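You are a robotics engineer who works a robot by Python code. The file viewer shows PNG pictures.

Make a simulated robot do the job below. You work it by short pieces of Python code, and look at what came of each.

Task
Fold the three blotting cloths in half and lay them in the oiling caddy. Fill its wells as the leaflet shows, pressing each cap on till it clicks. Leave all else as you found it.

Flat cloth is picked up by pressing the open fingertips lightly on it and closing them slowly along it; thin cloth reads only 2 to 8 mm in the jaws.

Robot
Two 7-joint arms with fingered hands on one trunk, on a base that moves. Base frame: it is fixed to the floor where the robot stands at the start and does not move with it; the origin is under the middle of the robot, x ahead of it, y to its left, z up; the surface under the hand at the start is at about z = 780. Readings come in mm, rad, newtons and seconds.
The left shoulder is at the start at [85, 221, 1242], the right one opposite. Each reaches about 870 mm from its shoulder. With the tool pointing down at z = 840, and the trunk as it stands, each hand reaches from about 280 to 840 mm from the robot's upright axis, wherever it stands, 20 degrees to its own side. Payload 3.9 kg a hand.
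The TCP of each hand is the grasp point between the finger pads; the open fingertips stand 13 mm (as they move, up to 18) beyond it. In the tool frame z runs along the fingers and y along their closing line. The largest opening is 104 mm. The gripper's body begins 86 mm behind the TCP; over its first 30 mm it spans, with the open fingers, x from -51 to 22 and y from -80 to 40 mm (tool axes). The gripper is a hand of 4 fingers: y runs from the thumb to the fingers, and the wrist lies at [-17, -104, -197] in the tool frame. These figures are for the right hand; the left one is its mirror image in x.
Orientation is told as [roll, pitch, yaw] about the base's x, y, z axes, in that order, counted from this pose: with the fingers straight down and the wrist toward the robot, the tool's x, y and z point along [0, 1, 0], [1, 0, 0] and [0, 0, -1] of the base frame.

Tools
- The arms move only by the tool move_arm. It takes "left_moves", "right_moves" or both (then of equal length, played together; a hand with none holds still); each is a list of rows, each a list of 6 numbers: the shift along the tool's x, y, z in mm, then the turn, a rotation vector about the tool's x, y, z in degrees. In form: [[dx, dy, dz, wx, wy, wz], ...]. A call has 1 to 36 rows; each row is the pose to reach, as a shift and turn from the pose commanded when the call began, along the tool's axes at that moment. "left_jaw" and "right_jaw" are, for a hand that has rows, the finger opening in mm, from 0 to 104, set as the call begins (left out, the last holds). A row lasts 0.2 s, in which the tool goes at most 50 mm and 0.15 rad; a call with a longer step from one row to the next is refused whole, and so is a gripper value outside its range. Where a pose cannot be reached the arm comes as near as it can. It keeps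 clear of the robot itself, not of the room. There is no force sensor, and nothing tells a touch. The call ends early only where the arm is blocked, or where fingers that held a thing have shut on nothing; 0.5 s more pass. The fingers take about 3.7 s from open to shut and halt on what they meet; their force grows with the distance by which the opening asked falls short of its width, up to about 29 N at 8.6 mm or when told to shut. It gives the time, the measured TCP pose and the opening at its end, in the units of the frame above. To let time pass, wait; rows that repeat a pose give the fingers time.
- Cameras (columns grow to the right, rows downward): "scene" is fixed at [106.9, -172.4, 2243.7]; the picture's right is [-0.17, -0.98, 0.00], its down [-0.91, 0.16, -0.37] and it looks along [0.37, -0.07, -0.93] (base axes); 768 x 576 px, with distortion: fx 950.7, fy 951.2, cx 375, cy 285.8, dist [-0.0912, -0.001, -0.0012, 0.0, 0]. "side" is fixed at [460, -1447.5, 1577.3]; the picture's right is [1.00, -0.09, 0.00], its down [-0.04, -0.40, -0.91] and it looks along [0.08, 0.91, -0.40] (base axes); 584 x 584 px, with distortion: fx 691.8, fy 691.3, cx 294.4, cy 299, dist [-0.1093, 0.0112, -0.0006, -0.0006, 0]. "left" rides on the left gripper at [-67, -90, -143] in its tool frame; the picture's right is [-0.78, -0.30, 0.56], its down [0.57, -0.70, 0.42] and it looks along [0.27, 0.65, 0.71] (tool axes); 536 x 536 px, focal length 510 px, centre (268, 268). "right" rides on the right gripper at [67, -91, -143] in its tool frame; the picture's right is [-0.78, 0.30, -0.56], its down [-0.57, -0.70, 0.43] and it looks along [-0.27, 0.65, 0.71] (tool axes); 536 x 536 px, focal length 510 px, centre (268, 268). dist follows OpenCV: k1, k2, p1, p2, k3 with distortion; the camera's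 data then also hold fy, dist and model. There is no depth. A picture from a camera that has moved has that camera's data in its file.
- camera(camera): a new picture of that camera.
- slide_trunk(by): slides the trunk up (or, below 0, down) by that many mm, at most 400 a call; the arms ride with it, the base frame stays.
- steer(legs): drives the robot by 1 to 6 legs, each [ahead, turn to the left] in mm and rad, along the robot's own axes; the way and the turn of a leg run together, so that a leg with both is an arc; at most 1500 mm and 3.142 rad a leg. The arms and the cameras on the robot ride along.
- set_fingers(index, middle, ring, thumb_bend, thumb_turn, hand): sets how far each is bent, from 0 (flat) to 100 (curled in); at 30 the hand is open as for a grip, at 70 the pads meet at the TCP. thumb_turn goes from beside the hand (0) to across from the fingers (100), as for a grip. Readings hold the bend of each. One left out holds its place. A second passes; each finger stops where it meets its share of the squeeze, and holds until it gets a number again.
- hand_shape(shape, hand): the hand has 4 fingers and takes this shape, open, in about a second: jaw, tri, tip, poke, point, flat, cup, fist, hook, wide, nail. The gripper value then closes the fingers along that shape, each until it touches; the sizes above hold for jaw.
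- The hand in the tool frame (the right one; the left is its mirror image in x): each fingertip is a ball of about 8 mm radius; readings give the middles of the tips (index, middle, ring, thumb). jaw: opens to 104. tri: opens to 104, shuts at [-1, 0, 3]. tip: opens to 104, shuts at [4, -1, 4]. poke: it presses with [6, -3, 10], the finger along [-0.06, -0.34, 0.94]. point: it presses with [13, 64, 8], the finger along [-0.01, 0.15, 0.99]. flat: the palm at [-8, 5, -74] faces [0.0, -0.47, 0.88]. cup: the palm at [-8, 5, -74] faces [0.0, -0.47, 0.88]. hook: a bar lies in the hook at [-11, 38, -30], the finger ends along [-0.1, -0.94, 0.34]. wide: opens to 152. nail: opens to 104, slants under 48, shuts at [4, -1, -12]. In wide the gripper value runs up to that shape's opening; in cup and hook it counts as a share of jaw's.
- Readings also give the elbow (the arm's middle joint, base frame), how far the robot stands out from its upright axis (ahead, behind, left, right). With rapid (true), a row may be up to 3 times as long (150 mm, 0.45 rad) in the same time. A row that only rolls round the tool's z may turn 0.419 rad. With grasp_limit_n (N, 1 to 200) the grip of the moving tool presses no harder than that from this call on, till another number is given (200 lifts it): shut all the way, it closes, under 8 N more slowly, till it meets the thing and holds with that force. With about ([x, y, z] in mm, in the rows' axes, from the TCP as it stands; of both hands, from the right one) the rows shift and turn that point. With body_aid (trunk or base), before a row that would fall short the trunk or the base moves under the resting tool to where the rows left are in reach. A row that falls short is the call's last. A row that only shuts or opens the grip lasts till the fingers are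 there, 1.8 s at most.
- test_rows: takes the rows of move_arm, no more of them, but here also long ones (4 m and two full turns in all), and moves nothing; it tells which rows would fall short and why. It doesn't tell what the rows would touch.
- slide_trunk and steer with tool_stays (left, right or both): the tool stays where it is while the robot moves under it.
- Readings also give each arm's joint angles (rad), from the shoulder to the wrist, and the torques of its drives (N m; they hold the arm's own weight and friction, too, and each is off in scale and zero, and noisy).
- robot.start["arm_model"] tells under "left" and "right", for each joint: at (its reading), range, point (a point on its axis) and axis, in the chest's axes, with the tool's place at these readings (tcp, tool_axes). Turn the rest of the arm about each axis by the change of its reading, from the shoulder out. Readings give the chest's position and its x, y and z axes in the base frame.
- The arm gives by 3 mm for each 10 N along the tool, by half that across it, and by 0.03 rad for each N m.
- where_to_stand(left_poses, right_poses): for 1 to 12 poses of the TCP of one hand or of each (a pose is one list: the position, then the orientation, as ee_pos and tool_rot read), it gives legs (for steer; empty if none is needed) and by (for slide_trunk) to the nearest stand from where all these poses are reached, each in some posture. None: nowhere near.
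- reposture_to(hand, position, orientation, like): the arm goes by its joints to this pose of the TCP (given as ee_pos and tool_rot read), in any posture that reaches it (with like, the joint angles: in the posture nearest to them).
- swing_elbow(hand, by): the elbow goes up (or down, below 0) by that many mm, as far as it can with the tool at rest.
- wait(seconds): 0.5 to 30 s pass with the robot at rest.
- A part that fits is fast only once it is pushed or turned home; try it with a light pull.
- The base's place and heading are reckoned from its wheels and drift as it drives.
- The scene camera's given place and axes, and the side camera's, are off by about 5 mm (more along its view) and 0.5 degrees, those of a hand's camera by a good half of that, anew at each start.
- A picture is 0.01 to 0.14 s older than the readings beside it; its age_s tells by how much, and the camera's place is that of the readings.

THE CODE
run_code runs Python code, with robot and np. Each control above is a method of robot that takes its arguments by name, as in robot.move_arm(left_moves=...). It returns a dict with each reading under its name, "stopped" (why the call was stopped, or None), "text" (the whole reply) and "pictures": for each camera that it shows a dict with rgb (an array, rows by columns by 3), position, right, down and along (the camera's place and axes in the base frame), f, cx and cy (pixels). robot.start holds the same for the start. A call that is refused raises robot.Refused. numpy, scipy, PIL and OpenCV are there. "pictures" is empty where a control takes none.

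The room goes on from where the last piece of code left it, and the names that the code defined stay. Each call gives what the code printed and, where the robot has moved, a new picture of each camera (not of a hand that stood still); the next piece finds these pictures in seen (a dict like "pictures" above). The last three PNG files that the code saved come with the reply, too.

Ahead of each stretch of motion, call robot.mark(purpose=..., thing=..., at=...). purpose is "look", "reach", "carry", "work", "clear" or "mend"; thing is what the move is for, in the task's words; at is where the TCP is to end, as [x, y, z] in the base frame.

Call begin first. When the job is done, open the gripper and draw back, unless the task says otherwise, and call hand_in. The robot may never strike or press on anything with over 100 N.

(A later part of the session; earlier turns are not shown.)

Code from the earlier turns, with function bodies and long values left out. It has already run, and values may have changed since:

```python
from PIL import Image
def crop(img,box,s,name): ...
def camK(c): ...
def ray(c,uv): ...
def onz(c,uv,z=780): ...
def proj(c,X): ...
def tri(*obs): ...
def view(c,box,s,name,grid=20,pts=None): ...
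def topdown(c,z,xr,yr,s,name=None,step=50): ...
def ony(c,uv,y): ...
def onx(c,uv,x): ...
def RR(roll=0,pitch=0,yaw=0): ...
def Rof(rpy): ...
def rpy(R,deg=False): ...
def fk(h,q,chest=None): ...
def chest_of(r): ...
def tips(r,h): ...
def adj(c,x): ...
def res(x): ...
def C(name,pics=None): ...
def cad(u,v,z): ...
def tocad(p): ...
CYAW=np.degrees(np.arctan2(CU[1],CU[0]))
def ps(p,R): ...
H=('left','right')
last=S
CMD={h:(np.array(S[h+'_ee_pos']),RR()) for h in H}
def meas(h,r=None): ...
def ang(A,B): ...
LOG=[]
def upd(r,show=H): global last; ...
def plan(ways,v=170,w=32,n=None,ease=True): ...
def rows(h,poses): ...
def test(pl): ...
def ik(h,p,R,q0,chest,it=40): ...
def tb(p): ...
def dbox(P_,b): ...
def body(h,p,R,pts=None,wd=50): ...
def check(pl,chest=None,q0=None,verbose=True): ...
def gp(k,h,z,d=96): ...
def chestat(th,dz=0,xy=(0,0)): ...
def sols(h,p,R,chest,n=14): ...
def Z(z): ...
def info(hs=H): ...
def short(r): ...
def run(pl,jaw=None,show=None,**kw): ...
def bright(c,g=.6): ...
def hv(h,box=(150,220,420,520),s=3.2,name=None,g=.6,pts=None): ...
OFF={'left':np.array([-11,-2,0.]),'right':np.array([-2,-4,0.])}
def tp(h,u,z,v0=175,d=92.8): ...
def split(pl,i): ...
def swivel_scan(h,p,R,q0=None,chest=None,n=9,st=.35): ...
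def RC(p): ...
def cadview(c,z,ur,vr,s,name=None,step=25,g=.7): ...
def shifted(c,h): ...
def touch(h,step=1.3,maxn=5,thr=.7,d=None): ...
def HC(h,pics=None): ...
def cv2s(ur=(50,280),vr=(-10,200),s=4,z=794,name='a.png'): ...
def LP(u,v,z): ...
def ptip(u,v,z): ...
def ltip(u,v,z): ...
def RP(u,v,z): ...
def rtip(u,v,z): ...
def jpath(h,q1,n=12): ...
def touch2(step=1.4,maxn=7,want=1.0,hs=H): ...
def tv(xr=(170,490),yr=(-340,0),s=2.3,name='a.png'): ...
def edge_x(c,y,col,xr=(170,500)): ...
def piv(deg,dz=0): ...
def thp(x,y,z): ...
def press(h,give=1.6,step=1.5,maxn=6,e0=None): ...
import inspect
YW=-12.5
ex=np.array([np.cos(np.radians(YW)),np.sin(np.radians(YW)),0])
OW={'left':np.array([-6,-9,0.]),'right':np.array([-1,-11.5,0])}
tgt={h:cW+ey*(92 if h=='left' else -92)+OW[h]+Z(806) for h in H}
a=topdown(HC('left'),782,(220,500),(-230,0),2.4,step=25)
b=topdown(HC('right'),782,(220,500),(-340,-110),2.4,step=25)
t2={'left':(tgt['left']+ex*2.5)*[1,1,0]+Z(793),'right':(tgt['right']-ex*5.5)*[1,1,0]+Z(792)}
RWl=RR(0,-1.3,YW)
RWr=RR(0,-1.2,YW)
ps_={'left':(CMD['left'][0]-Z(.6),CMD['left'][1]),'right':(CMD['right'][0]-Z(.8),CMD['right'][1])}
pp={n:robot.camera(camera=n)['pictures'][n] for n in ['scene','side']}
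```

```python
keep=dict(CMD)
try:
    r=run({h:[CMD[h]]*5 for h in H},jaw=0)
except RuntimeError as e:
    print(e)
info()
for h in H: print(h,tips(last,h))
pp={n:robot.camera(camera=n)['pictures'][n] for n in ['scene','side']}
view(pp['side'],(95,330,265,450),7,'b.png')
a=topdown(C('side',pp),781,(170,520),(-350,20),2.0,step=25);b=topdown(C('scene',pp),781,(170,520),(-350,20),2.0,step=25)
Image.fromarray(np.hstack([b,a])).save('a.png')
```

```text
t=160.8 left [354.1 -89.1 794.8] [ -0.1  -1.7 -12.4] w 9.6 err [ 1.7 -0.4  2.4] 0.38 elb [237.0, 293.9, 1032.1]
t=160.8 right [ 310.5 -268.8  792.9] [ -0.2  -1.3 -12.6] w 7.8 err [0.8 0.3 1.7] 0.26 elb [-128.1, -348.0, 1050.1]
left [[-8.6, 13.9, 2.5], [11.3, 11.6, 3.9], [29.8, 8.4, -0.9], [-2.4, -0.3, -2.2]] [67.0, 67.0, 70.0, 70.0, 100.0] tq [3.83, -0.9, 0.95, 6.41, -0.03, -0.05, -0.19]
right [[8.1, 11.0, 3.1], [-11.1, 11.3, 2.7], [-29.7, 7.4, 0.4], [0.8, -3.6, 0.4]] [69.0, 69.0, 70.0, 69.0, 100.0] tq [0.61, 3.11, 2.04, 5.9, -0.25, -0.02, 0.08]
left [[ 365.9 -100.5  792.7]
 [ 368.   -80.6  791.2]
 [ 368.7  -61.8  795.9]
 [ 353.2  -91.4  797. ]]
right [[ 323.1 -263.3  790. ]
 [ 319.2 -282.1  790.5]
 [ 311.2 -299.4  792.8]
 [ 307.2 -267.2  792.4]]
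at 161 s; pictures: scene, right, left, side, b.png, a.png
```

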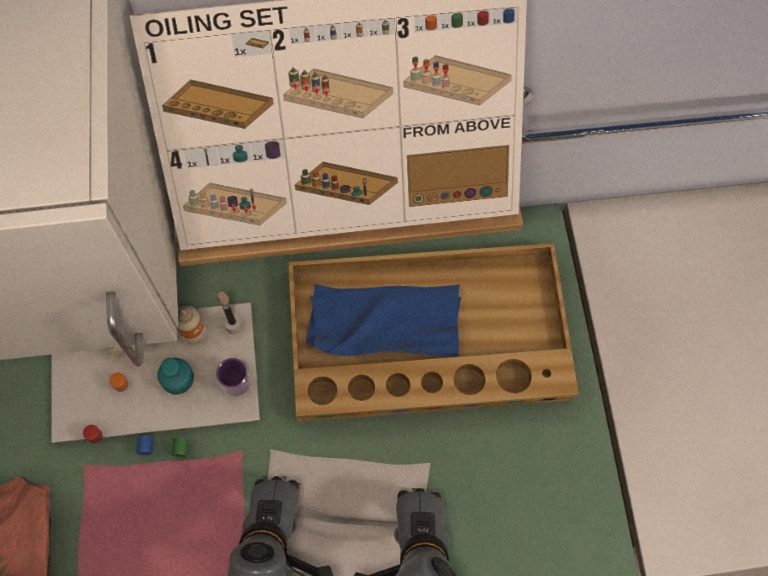

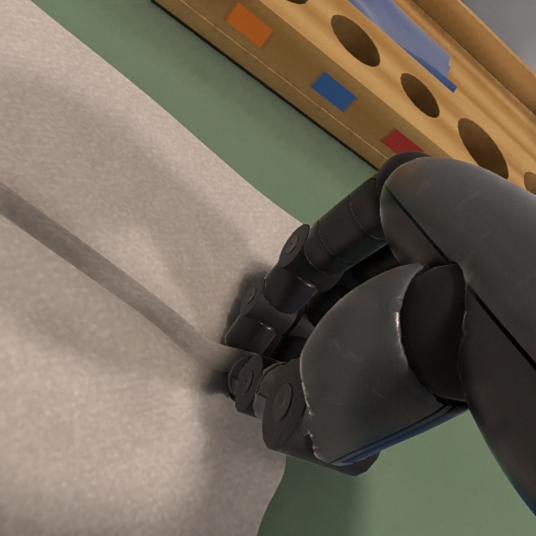

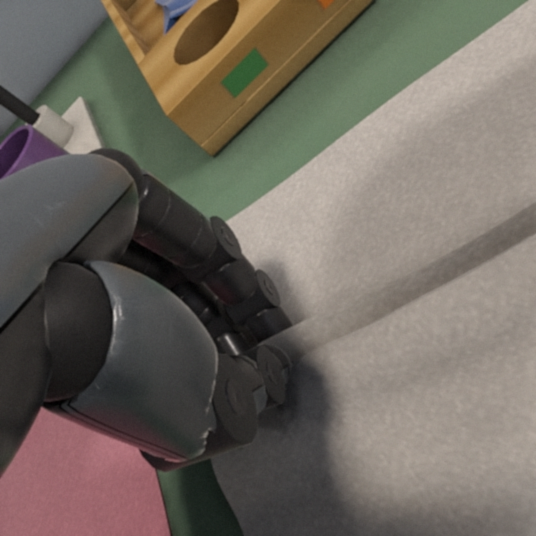

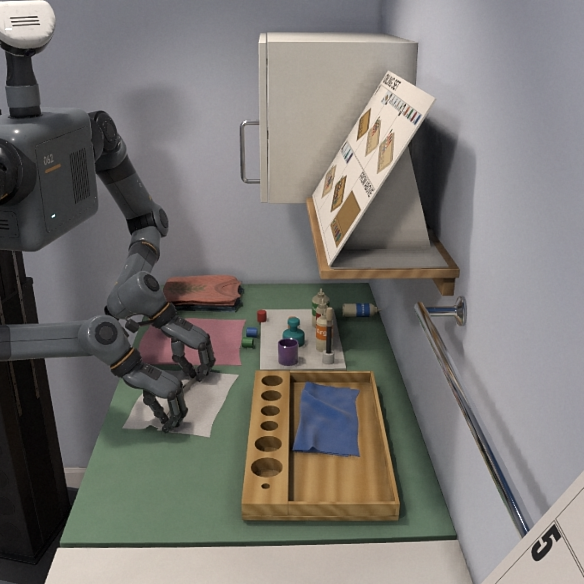

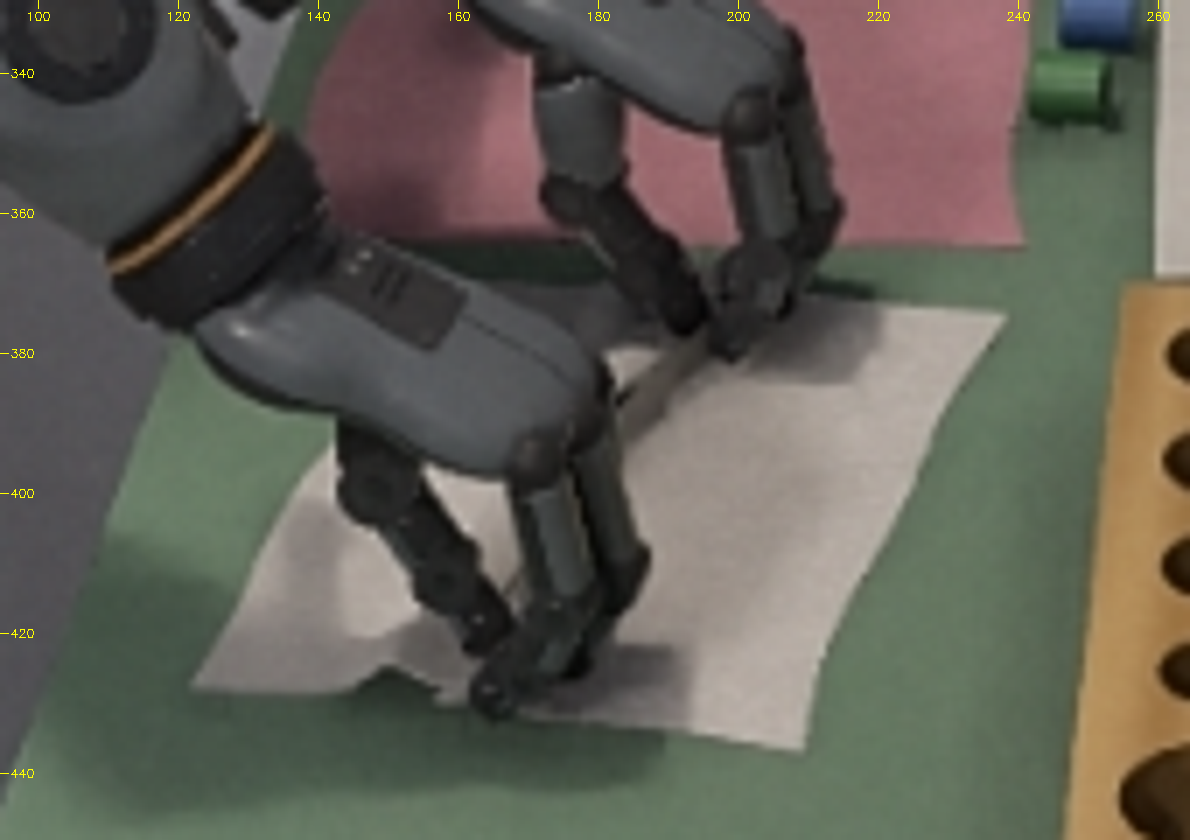

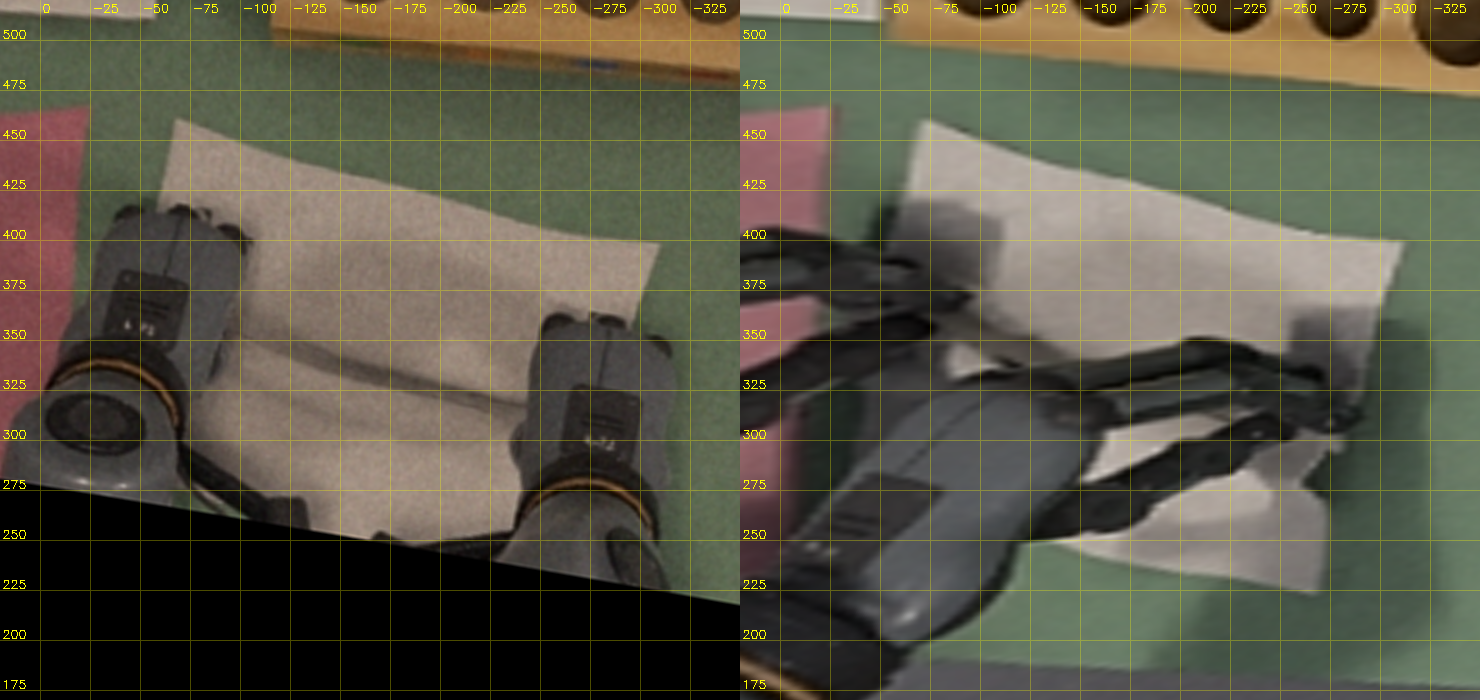

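```python
dd=np.linalg.norm((CMD['left'][0]-OW['left']-CMD['right'][0]+OW['right'])[:2])/2;print(dd)
V0=265
def pair(c,yaw,z,pitch,off,d=dd):
    e=np.array([-np.sin(np.radians(yaw)),np.cos(np.radians(yaw)),0])
    return {h:(np.array([c[0],c[1],z])+e*(d if h=='left' else -d)+off[h],RR(0,-pitch,yaw)) for h in H}
def mixo(a,b,t): return {h:a[h]*(1-t)+b[h]*t for h in H}
c0=(CMD['left'][0]-OW['left']+CMD['right'][0]-OW['right'])/2
yaw0=-np.degrees(np.arctan2(*(CMD['left'][0]-OW['left']-CMD['right'][0]+OW['right'])[:2]));print(c0,yaw0,OFF)
W1=[pair(c0,yaw0,830,1.5,OW),pair(c0+[8,-5,0],yaw0+1,890,8,OW),pair(c0+[50,-40,0],-9,945,20,OW)]
ct=cad(218,V0,0)
W2=[pair((c0+ct)/2+[30,-20,0],-7,955,30,mixo(OW,OFF,.5)),pair(ct,CYAW,940,35,OFF)]
W3=[pair(cad(u,V0,0),CYAW,z,p,OFF) for u,z,p in[(226,912,35),(200,884,35),(163,851,32),(135,825,24),(118,813,16)]]
pl=plan({h:[w[h] for w in W1+W2+W3] for h in H})
check(pl);test(pl)
```

```text
92.08691546577072
[ 334.5 -168.7  791.8] -14.989552921999174 {'left': array([-11.,  -2.,   0.]), 'right': array([-2., -4.,  0.])}
left N 25 ikerr 7.1 q [1.42, -0.25, -2.53, 0.75, 1.01, -0.85, 2.3] elb [ 329.8  -18.5 1195.5] {}
right N 25 ikerr 0.1 q [0.51, 0.76, -0.88, 1.15, 0.4, -0.25, 0.7] elb [ 103.4 -440.4 1103. ] {}
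arm-arm (7, 0)
test 25 left hand would fall short: row 19, 20, 21 (row 19: the arm is stretched; short by 18.0 mm and 0.0 rad; another posture of the arm reaches the last pose; with body_aid the robot looks for a place from which the rows are in reach)
left fingertips at the last pose, as now bent (base frame): [[602.0, -310.0, 812.0], [602.0, -291.0, 811.0], [599.0, -272.0, 814.0], [588.0, -303.0, 813.0]]
right fingertips at the last pose, as now bent (base frame): [[592.0, -480.0, 811.0], [590.0, -499.0, 811.0], [584.0, -518.0, 812.0], [576.0, -486.0, 809.0]]
at 161 s; pictures: scene, side
```

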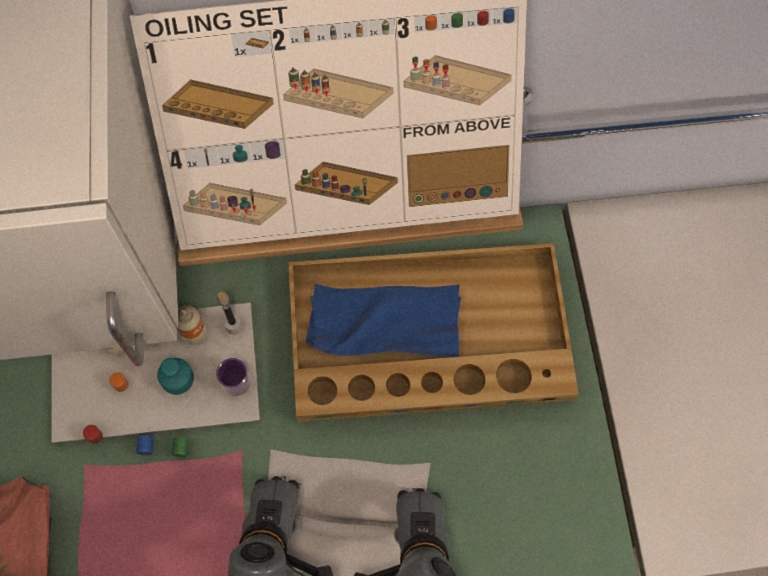

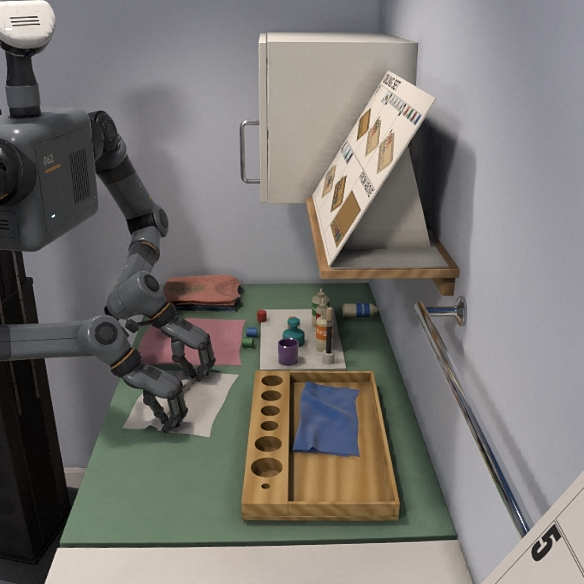

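```python
for V0 in (215,235):
    ct=cad(218,V0,0)
    W2=[pair((c0+ct)/2+[30,-20,0],-7,955,30,mixo(OW,OFF,.5)),pair(ct,CYAW,940,35,OFF)]
    W3=[pair(cad(u,V0,0),CYAW,z,p,OFF) for u,z,p in[(226,912,35),(200,884,35),(163,851,32),(135,825,24),(118,813,16)]]
    pl=plan({h:[w[h] for w in W1+W2+W3] for h in H})
    check(pl);test(pl)
for i,l in enumerate(LOG):
    if 9<i<30: print(i,round(l['time'],1),[ (np.round(tocad(np.array(l[h+'_ee_pos'])-OFF[h]),0).tolist(),round(rpy(Rof(l[h+'_tool_rot']),True)[1]),l[h+'_width']) for h in H])
```

```text
left N 24 ikerr 0.2 q [0.74, -0.01, -1.2, 0.84, -0.29, -1.07, 1.7] elb [ 307.6   82.8 1074.2] {}
right N 24 ikerr 0.1 q [0.44, 0.67, -0.79, 1.22, 0.23, -0.36, 0.74] elb [  97.6 -420.1 1080.2] {}
arm-arm (7, 0)
test 24 every row is in reach
left fingertips at the last pose, as now bent (base frame): [[607.0, -261.0, 812.0], [607.0, -242.0, 811.0], [604.0, -222.0, 814.0], [593.0, -253.0, 813.0]]
right fingertips at the last pose, as now bent (base frame): [[597.0, -431.0, 811.0], [595.0, -449.0, 811.0], [588.0, -468.0, 812.0], [581.0, -436.0, 809.0]]
left N 24 ikerr 0.1 q [0.78, -0.1, -1.2, 0.71, -0.29, -1.04, 1.72] elb [ 300.5   57.5 1082.9] {}
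right N 24 ikerr 0.1 q [0.46, 0.7, -0.82, 1.2, 0.3, -0.32, 0.72] elb [  99.2 -428.5 1088.7] {}
arm-arm (7, 0)
test 24 every row is in reach
left fingertips at the last pose, as now bent (base frame): [[605.0, -280.0, 812.0], [605.0, -261.0, 811.0], [602.0, -242.0, 814.0], [591.0, -273.0, 813.0]]
right fingertips at the last pose, as now bent (base frame): [[595.0, -450.0, 811.0], [593.0, -469.0, 811.0], [586.0, -488.0, 813.0], [579.0, -456.0, 810.0]]
10 28.2 [([-130.0, 256.0, 939.0], 0, 0.3), ([-128.0, 441.0, 919.0], 0, 3.4)]
11 30.3 [([-130.0, 256.0, 939.0], 0, 0.3), ([-128.0, 441.0, 919.0], 0, 3.4)]
12 33.2 [([27.0, 134.0, 956.0], -19, 0.3), ([26.0, 320.0, 937.0], -18, 3.1)]
13 36.3 [([26.0, 135.0, 956.0], -19, 0.3), ([26.0, 320.0, 937.0], -18, 3.1)]
14 38.7 [([-94.0, 160.0, 945.0], -14, 0.3), ([-94.0, 345.0, 925.0], -14, 2.8)]
15 41.9 [([-94.0, 160.0, 945.0], -14, 0.3), ([-95.0, 345.0, 925.0], -14, 2.8)]
16 44.3 [([49.0, 119.0, 954.0], -25, 0.3), ([49.0, 305.0, 935.0], -24, 2.5)]
17 46.3 [([170.0, 83.0, 938.0], -35, 0.3), ([169.0, 269.0, 919.0], -35, 2.5)]
18 51.9 [([114.0, 83.0, 807.0], -16, 0.3), ([124.0, 268.0, 813.0], -16, 1.9)]
19 52.7 [([118.0, 82.0, 812.0], -16, 0.3), ([129.0, 268.0, 817.0], -16, 1.6)]
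20 55.4 [([107.0, 82.0, 878.0], -16, 44.6), ([107.0, 269.0, 877.0], -16, 44.0)]
21 57.0 [([107.0, 82.0, 878.0], -16, 0.0), ([107.0, 269.0, 877.0], -16, 44.0)]
22 59.2 [([159.0, 54.0, 796.0], -4, 96.1), ([107.0, 269.0, 877.0], -16, 44.0)]
23 59.6 [([159.0, 54.0, 795.0], -4, 96.1), ([107.0, 269.0, 877.0], -16, 44.0)]
24 61.5 [([126.0, 50.0, 795.0], -4, 96.1), ([107.0, 269.0, 877.0], -16, 44.0)]
25 63.1 [([101.0, 49.0, 844.0], -4, 96.1), ([107.0, 269.0, 877.0], -16, 44.0)]
26 64.5 [([98.0, 36.0, 798.0], -4, 96.1), ([107.0, 269.0, 877.0], -16, 44.0)]
27 64.9 [([99.0, 36.0, 796.0], -4, 96.1), ([107.0, 269.0, 877.0], -16, 44.0)]
28 65.4 [([99.0, 36.0, 796.0], -4, 96.1), ([107.0, 269.0, 877.0], -16, 44.0)]
29 66.8 [([122.0, 35.0, 796.0], -4, 96.1), ([106.0, 269.0, 877.0], -16, 44.0)]
at 161 s; pictures: scene, side
```

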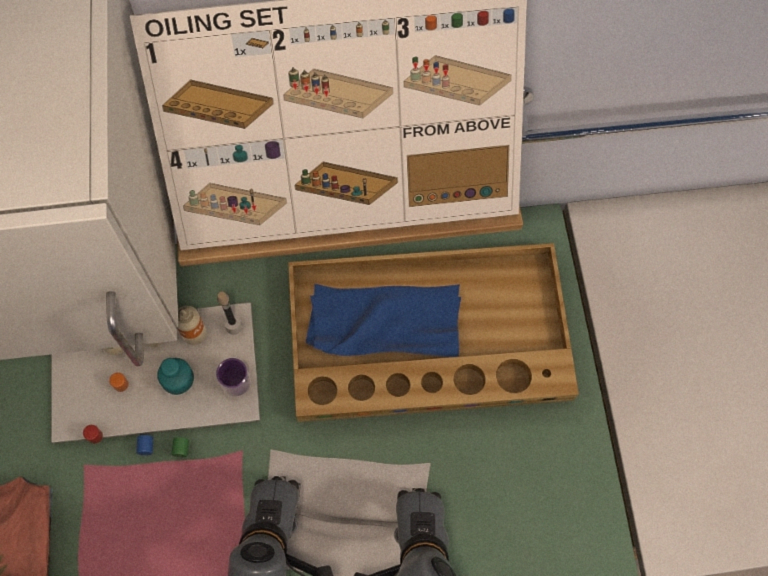

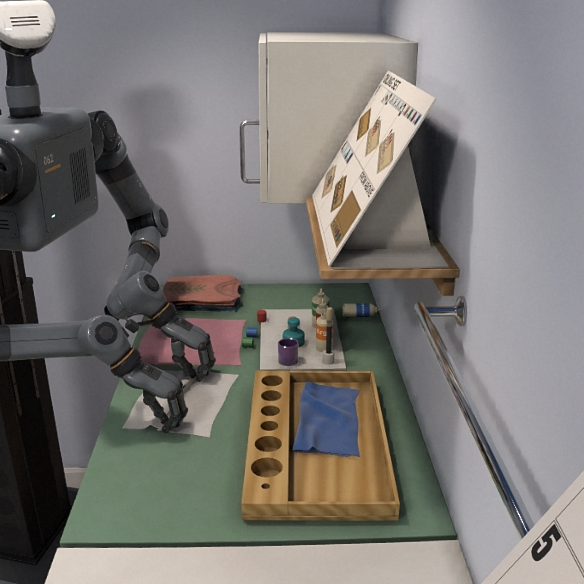

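```python
W1=[pair(c0,yaw0+1,830,1.5,OW),pair(c0+[4,-3,0],yaw0+3,890,5,OW),pair(c0+[25,-25,0],-9,940,12,OW)]
pl=plan({h:[w[h] for w in W1] for h in H},v=80)
robot.mark(purpose='work',thing='white blotting cloth',at=W1[-1]['right'][0].tolist())
try: r=run(pl)
except RuntimeError as e: print(e)
info()
pp={n:robot.camera(camera=n)['pictures'][n] for n in ['scene','side']}
view(pp['side'],(115,270,275,430),6,'b.png')
```

```text
t=163.8 left [ 368.4 -112.   939.2] [  0.1 -12.   -8.9] w 4.7 err [ 0.5 -0.3 -0.8] 0.18 elb [257.0, 261.1, 1031.1]
t=163.8 right [ 344.4 -296.3  938.6] [  0.3 -11.9  -8.9] w 3.4 err [ 0.3 -0.2 -1.4] 0.34 elb [-132.1, -384.0, 1073.9]
left [[-8.2, 14.7, 4.1], [11.1, 11.4, 4.3], [29.8, 5.6, -0.3], [-2.3, -0.4, -0.9]] [66.0, 67.0, 70.0, 72.0, 100.0] tq [6.41, -2.49, 3.57, 7.37, -1.39, 0.09, -0.03]
right [[7.8, 9.9, 4.2], [-11.2, 9.4, 3.9], [-30.2, 4.2, 0.1], [0.4, -2.8, -0.8]] [68.0, 69.0, 71.0, 70.0, 100.0] tq [4.49, 2.77, 4.06, 8.76, -1.09, 0.43, 0.12]
at 165 s; pictures: scene, right, left, side, b.png
```

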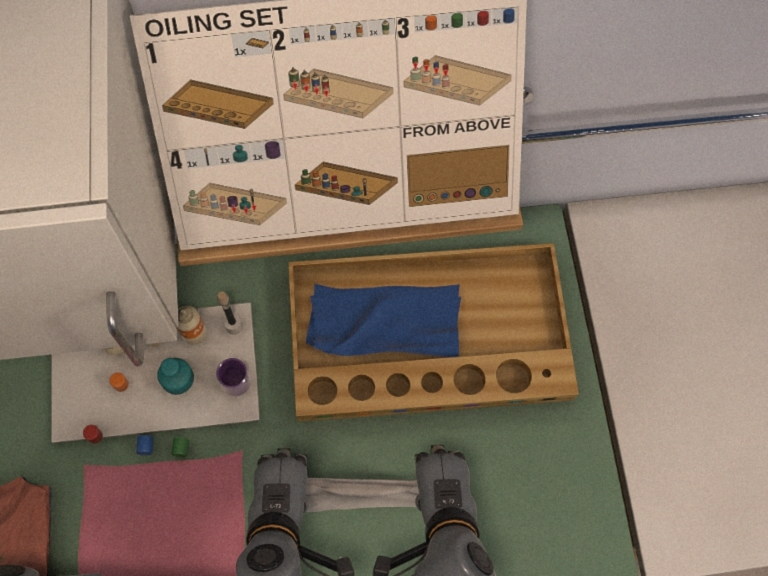

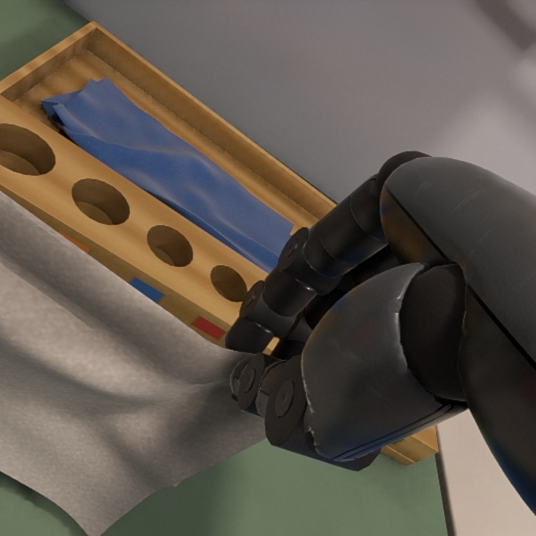

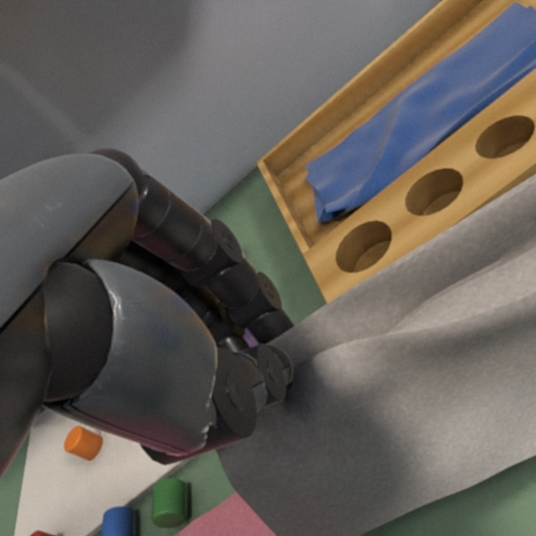

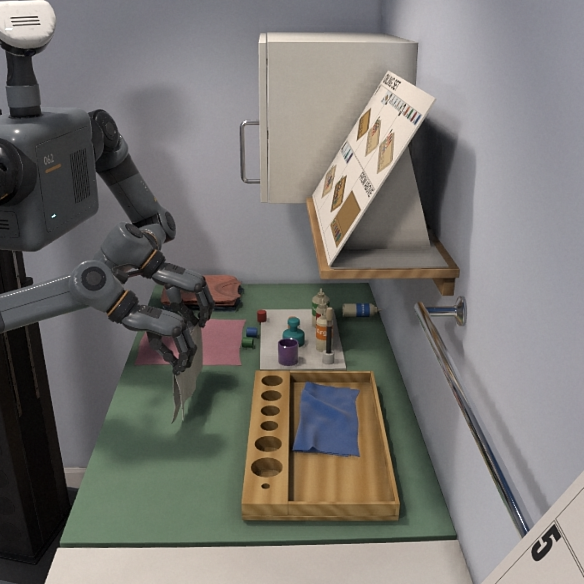

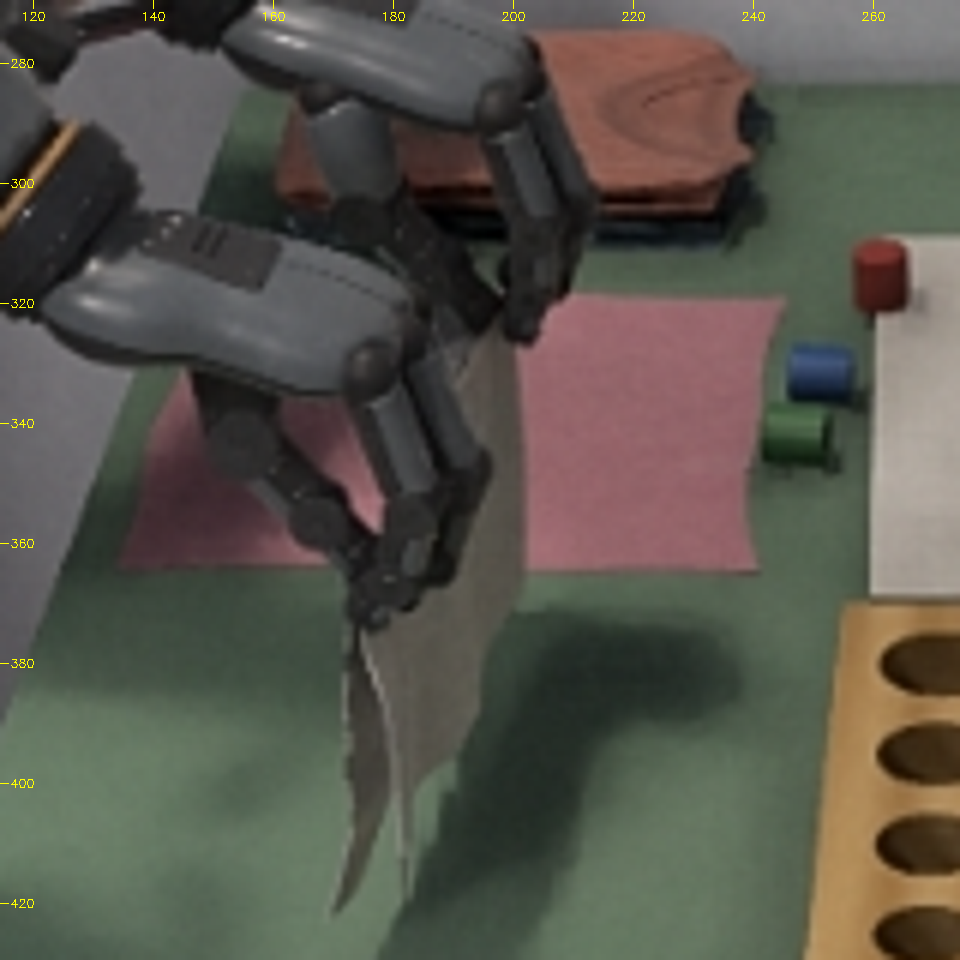

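```python
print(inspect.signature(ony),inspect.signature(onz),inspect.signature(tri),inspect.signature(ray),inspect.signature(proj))
cs=C('side')
print(ony(cs,(170,422),-312),ony(cs,(183,421),-315),ony(cs,(202,368),-70),ony(cs,(184,400),-240))
view(seen['right'],(0,300,268,536),3.5,'a.png');view(seen['left'],(200,300,536,536),3.5,'b.png')
```

```text
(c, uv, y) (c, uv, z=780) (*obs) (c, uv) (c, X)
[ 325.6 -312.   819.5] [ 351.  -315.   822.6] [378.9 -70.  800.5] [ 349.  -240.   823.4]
at 165 s; pictures: a.png, b.png
```

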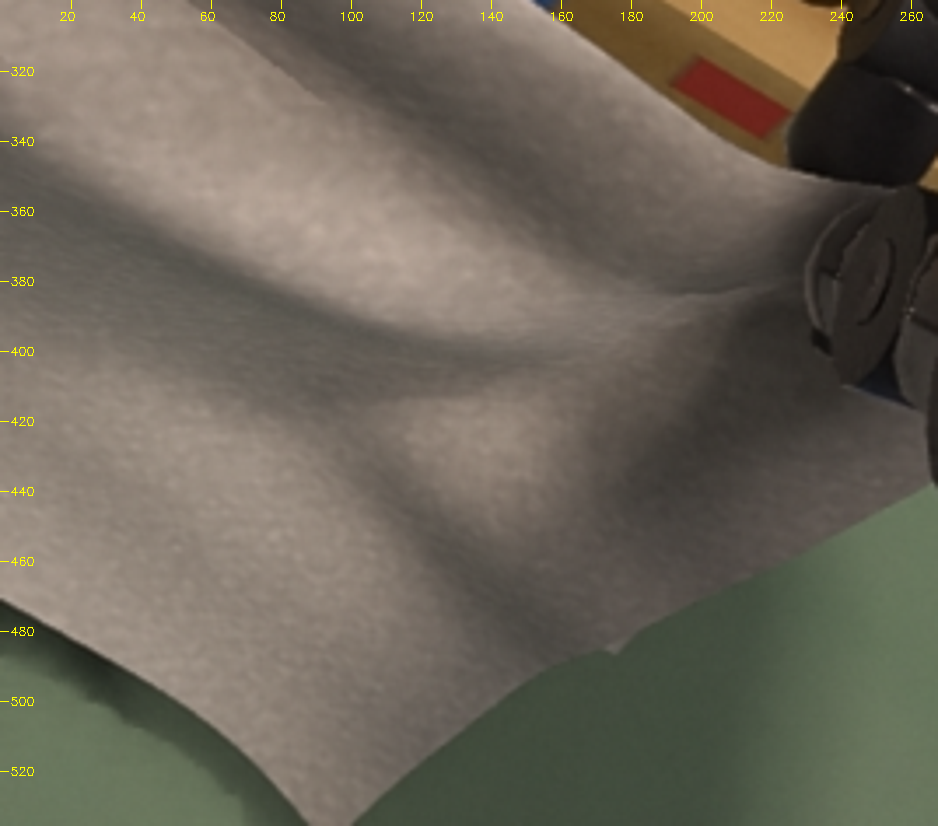

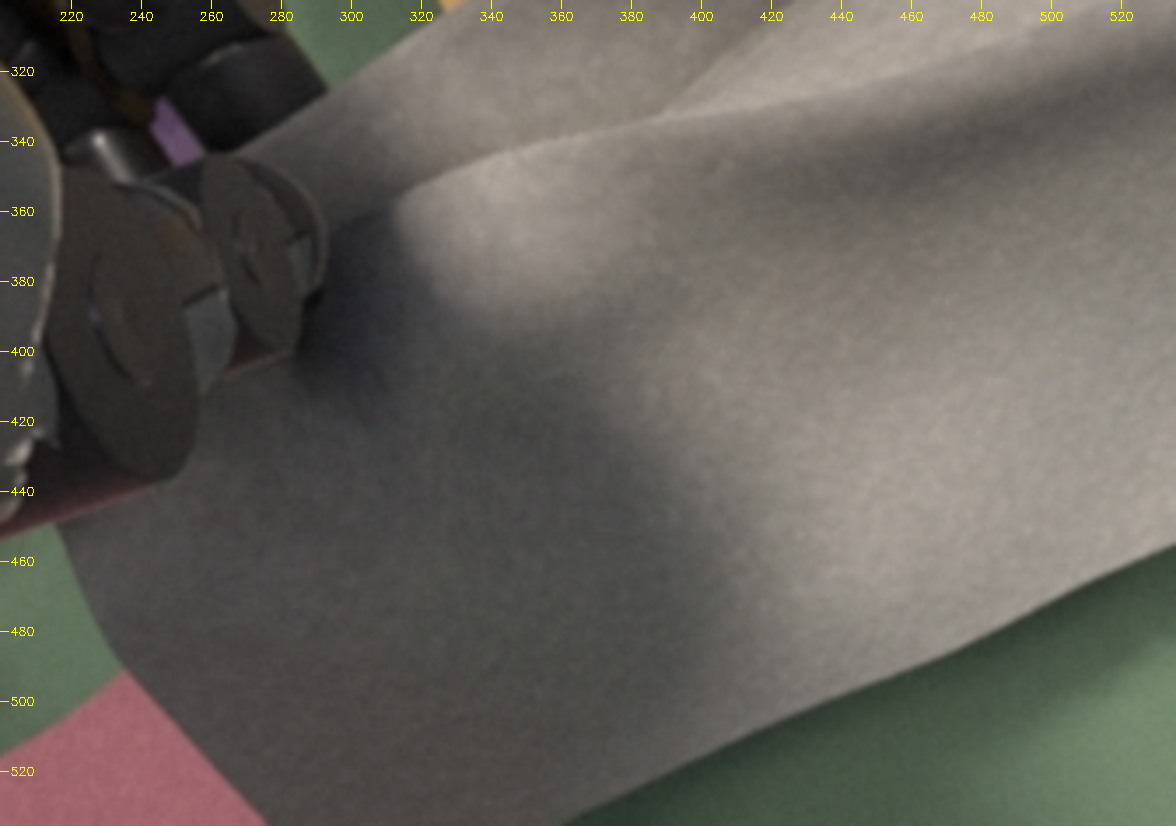

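```python
V0=218;d2=dd-1
c1=(CMD['left'][0]-OW['left']+CMD['right'][0]-OW['right'])/2
ct=cad(236,V0,0)
W2=[pair(c1*.6+ct*.4,-7.5,962,22,mixo(OW,OFF,.4),d2),pair(c1*.2+ct*.8,-6,958,33,mixo(OW,OFF,.8),d2),pair(ct,CYAW,935,38,OFF,d2)]
W3=[pair(cad(u,V0,0),CYAW,z,p,OFF,d2) for u,z,p in[(236,918,38),(208,903,37),(177,880,35),(140,850,30),(114,826,22),(103,814,16)]]
pl=plan({h:[w[h] for w in W2+W3] for h in H})
check(pl);test(pl)
```

```text
left N 20 ikerr 0.2 q [0.71, -0.0, -1.21, 0.9, -0.31, -1.11, 1.7] elb [ 304.2   87.  1069.2] {}
right N 20 ikerr 0.2 q [0.36, 0.65, -0.69, 1.3, 0.25, -0.4, 0.65] elb [  79.3 -417.  1070.1] {}
arm-arm (5, 6)
test 20 every row is in reach
left fingertips at the last pose, as now bent (base frame): [[592.0, -263.0, 812.0], [591.0, -244.0, 812.0], [587.0, -225.0, 814.0], [578.0, -256.0, 813.0]]
right fingertips at the last pose, as now bent (base frame): [[581.0, -431.0, 811.0], [579.0, -450.0, 811.0], [570.0, -468.0, 813.0], [566.0, -438.0, 811.0]]
at 165 s; pictures: scene, side
```

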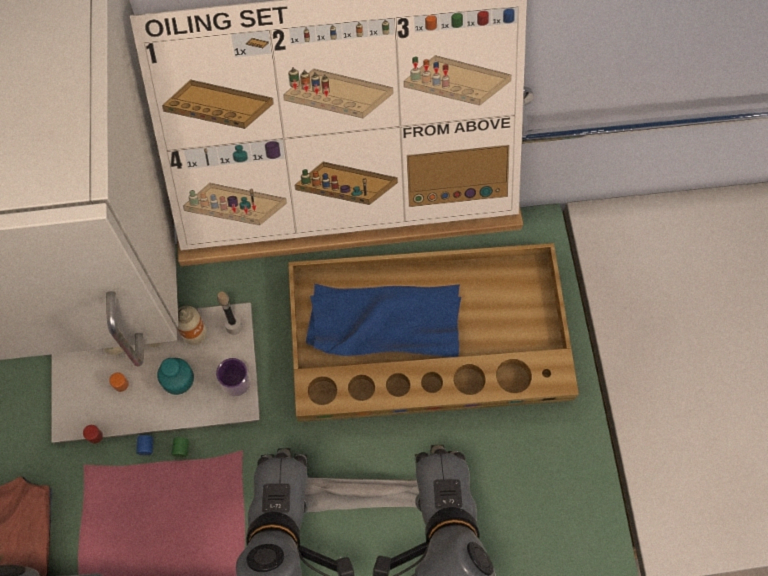

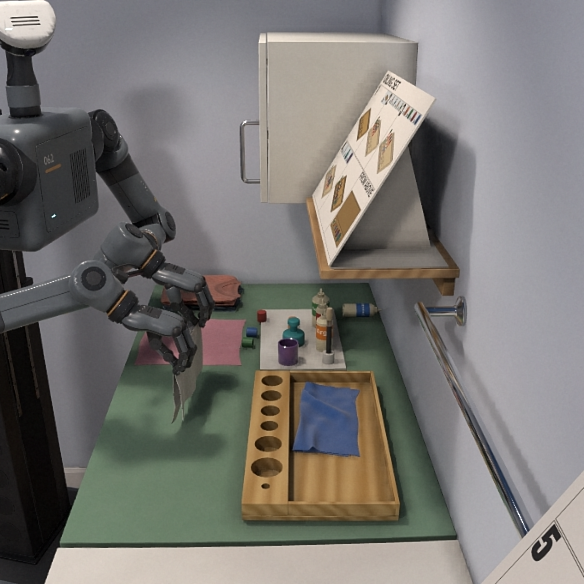

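```python
pl=plan({h:[w[h] for w in W2] for h in H},v=140)
robot.mark(purpose='carry',thing='white blotting cloth',at=W3[-1]['right'][0].tolist())
try: r=run(pl)
except RuntimeError as e: print(e)
pp={n:robot.camera(camera=n)['pictures'][n] for n in ['scene','side']}
view(pp['side'],(260,310,420,480),6,'b.png')
```

```text
t=168.7 left [ 711.  -267.4  934. ] [  0.3 -38.2  -5.7] w 4.3 err [ 1.2 -0.7 -1. ] 0.34 elb [343.0, 53.9, 1123.9]
t=168.7 right [ 701.8 -450.9  932.2] [  0.1 -37.8  -5.5] w 3.4 err [-0.  -0.9 -2.8] 0.22 elb [164.0, -366.0, 1076.1]
at 169 s; pictures: scene, right, left, side, b.png
```

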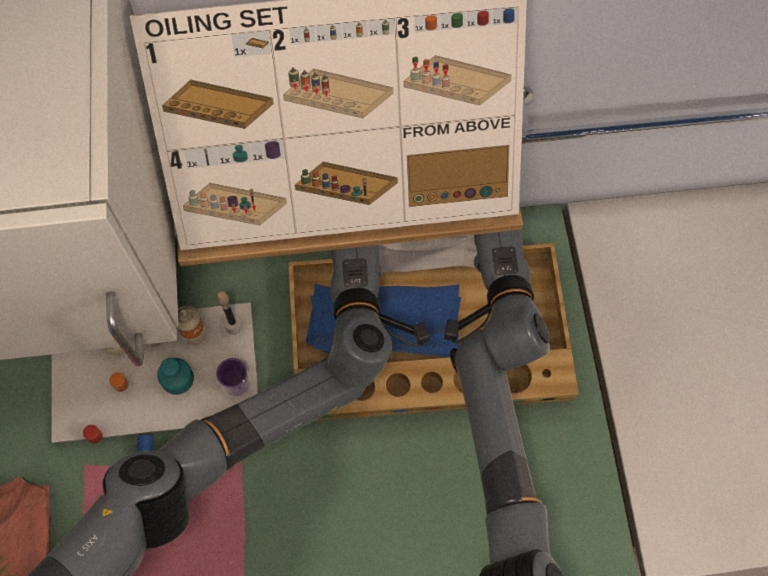

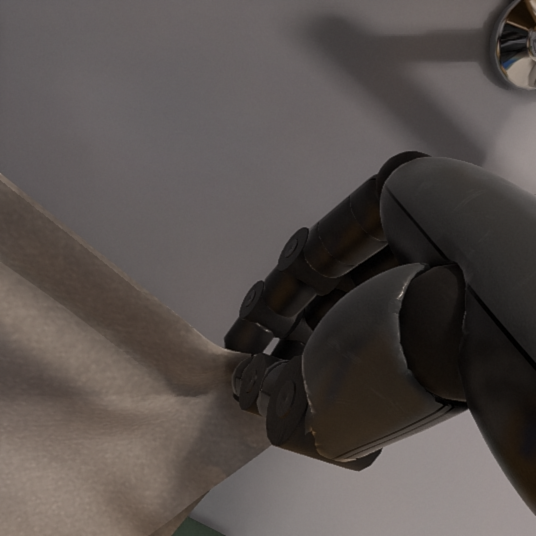

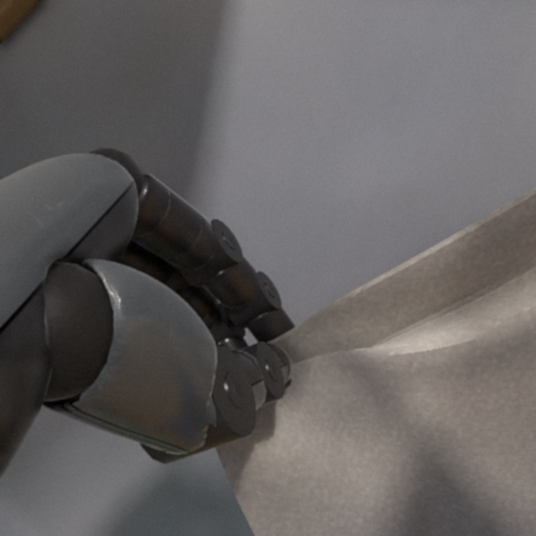

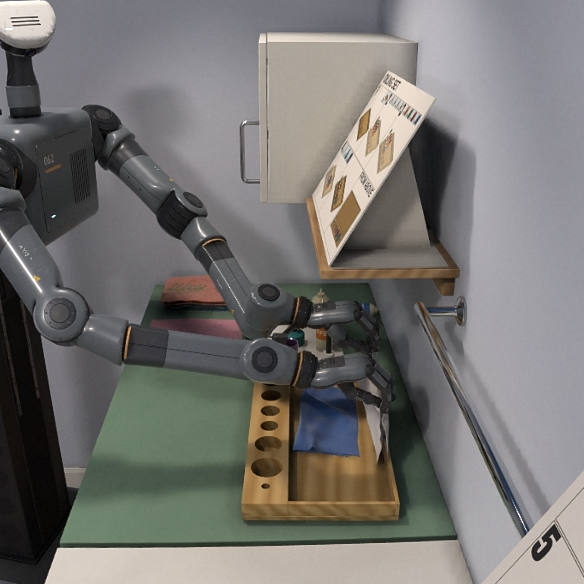

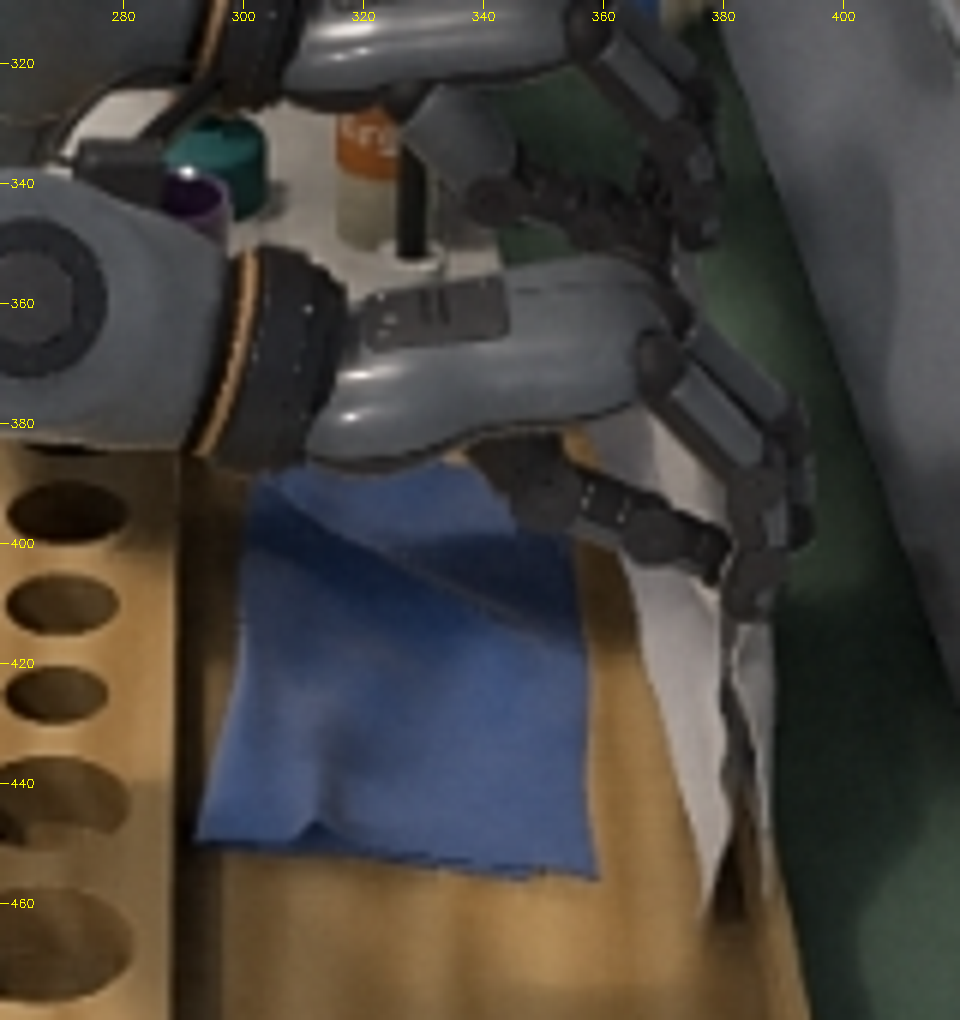

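```python
W3=[pair(cad(u,V0,0),CYAW,z,p,OFF,d2) for u,z,p in[(230,920,38),(207,903,37),(177,880,35),(140,851,30),(114,828,21),(104,816,14)]]
W3[-1]['right']=(W3[-1]['right'][0]-Z(3),W3[-1]['right'][1])
pl=plan({h:[w[h] for w in W3] for h in H},v=55,w=20)
try: r=run(pl)
except RuntimeError as e: print(e)
pp={n:robot.camera(camera=n)['pictures'][n] for n in ['scene','side']}
view(pp['side'],(250,330,410,490),6,'b.png')
view(pp['scene'],(280,230,580,420),3.5,'a.png')
```

```text
t=173.5 left [ 578.8 -254.4  814.8] [  0.1 -13.9  -5.3] w 4.3 err [ 0.4 -0.1 -1.2] 0.18 elb [306.1, 85.0, 1071.1]
t=173.5 right [ 570.2 -438.   811. ] [ -0.1 -13.9  -5.5] w 3.4 err [-0.2 -0.3 -2. ] 0.24 elb [86.0, -420.0, 1075.2]
at 174 s; pictures: scene, right, left, side, b.png, a.png
```

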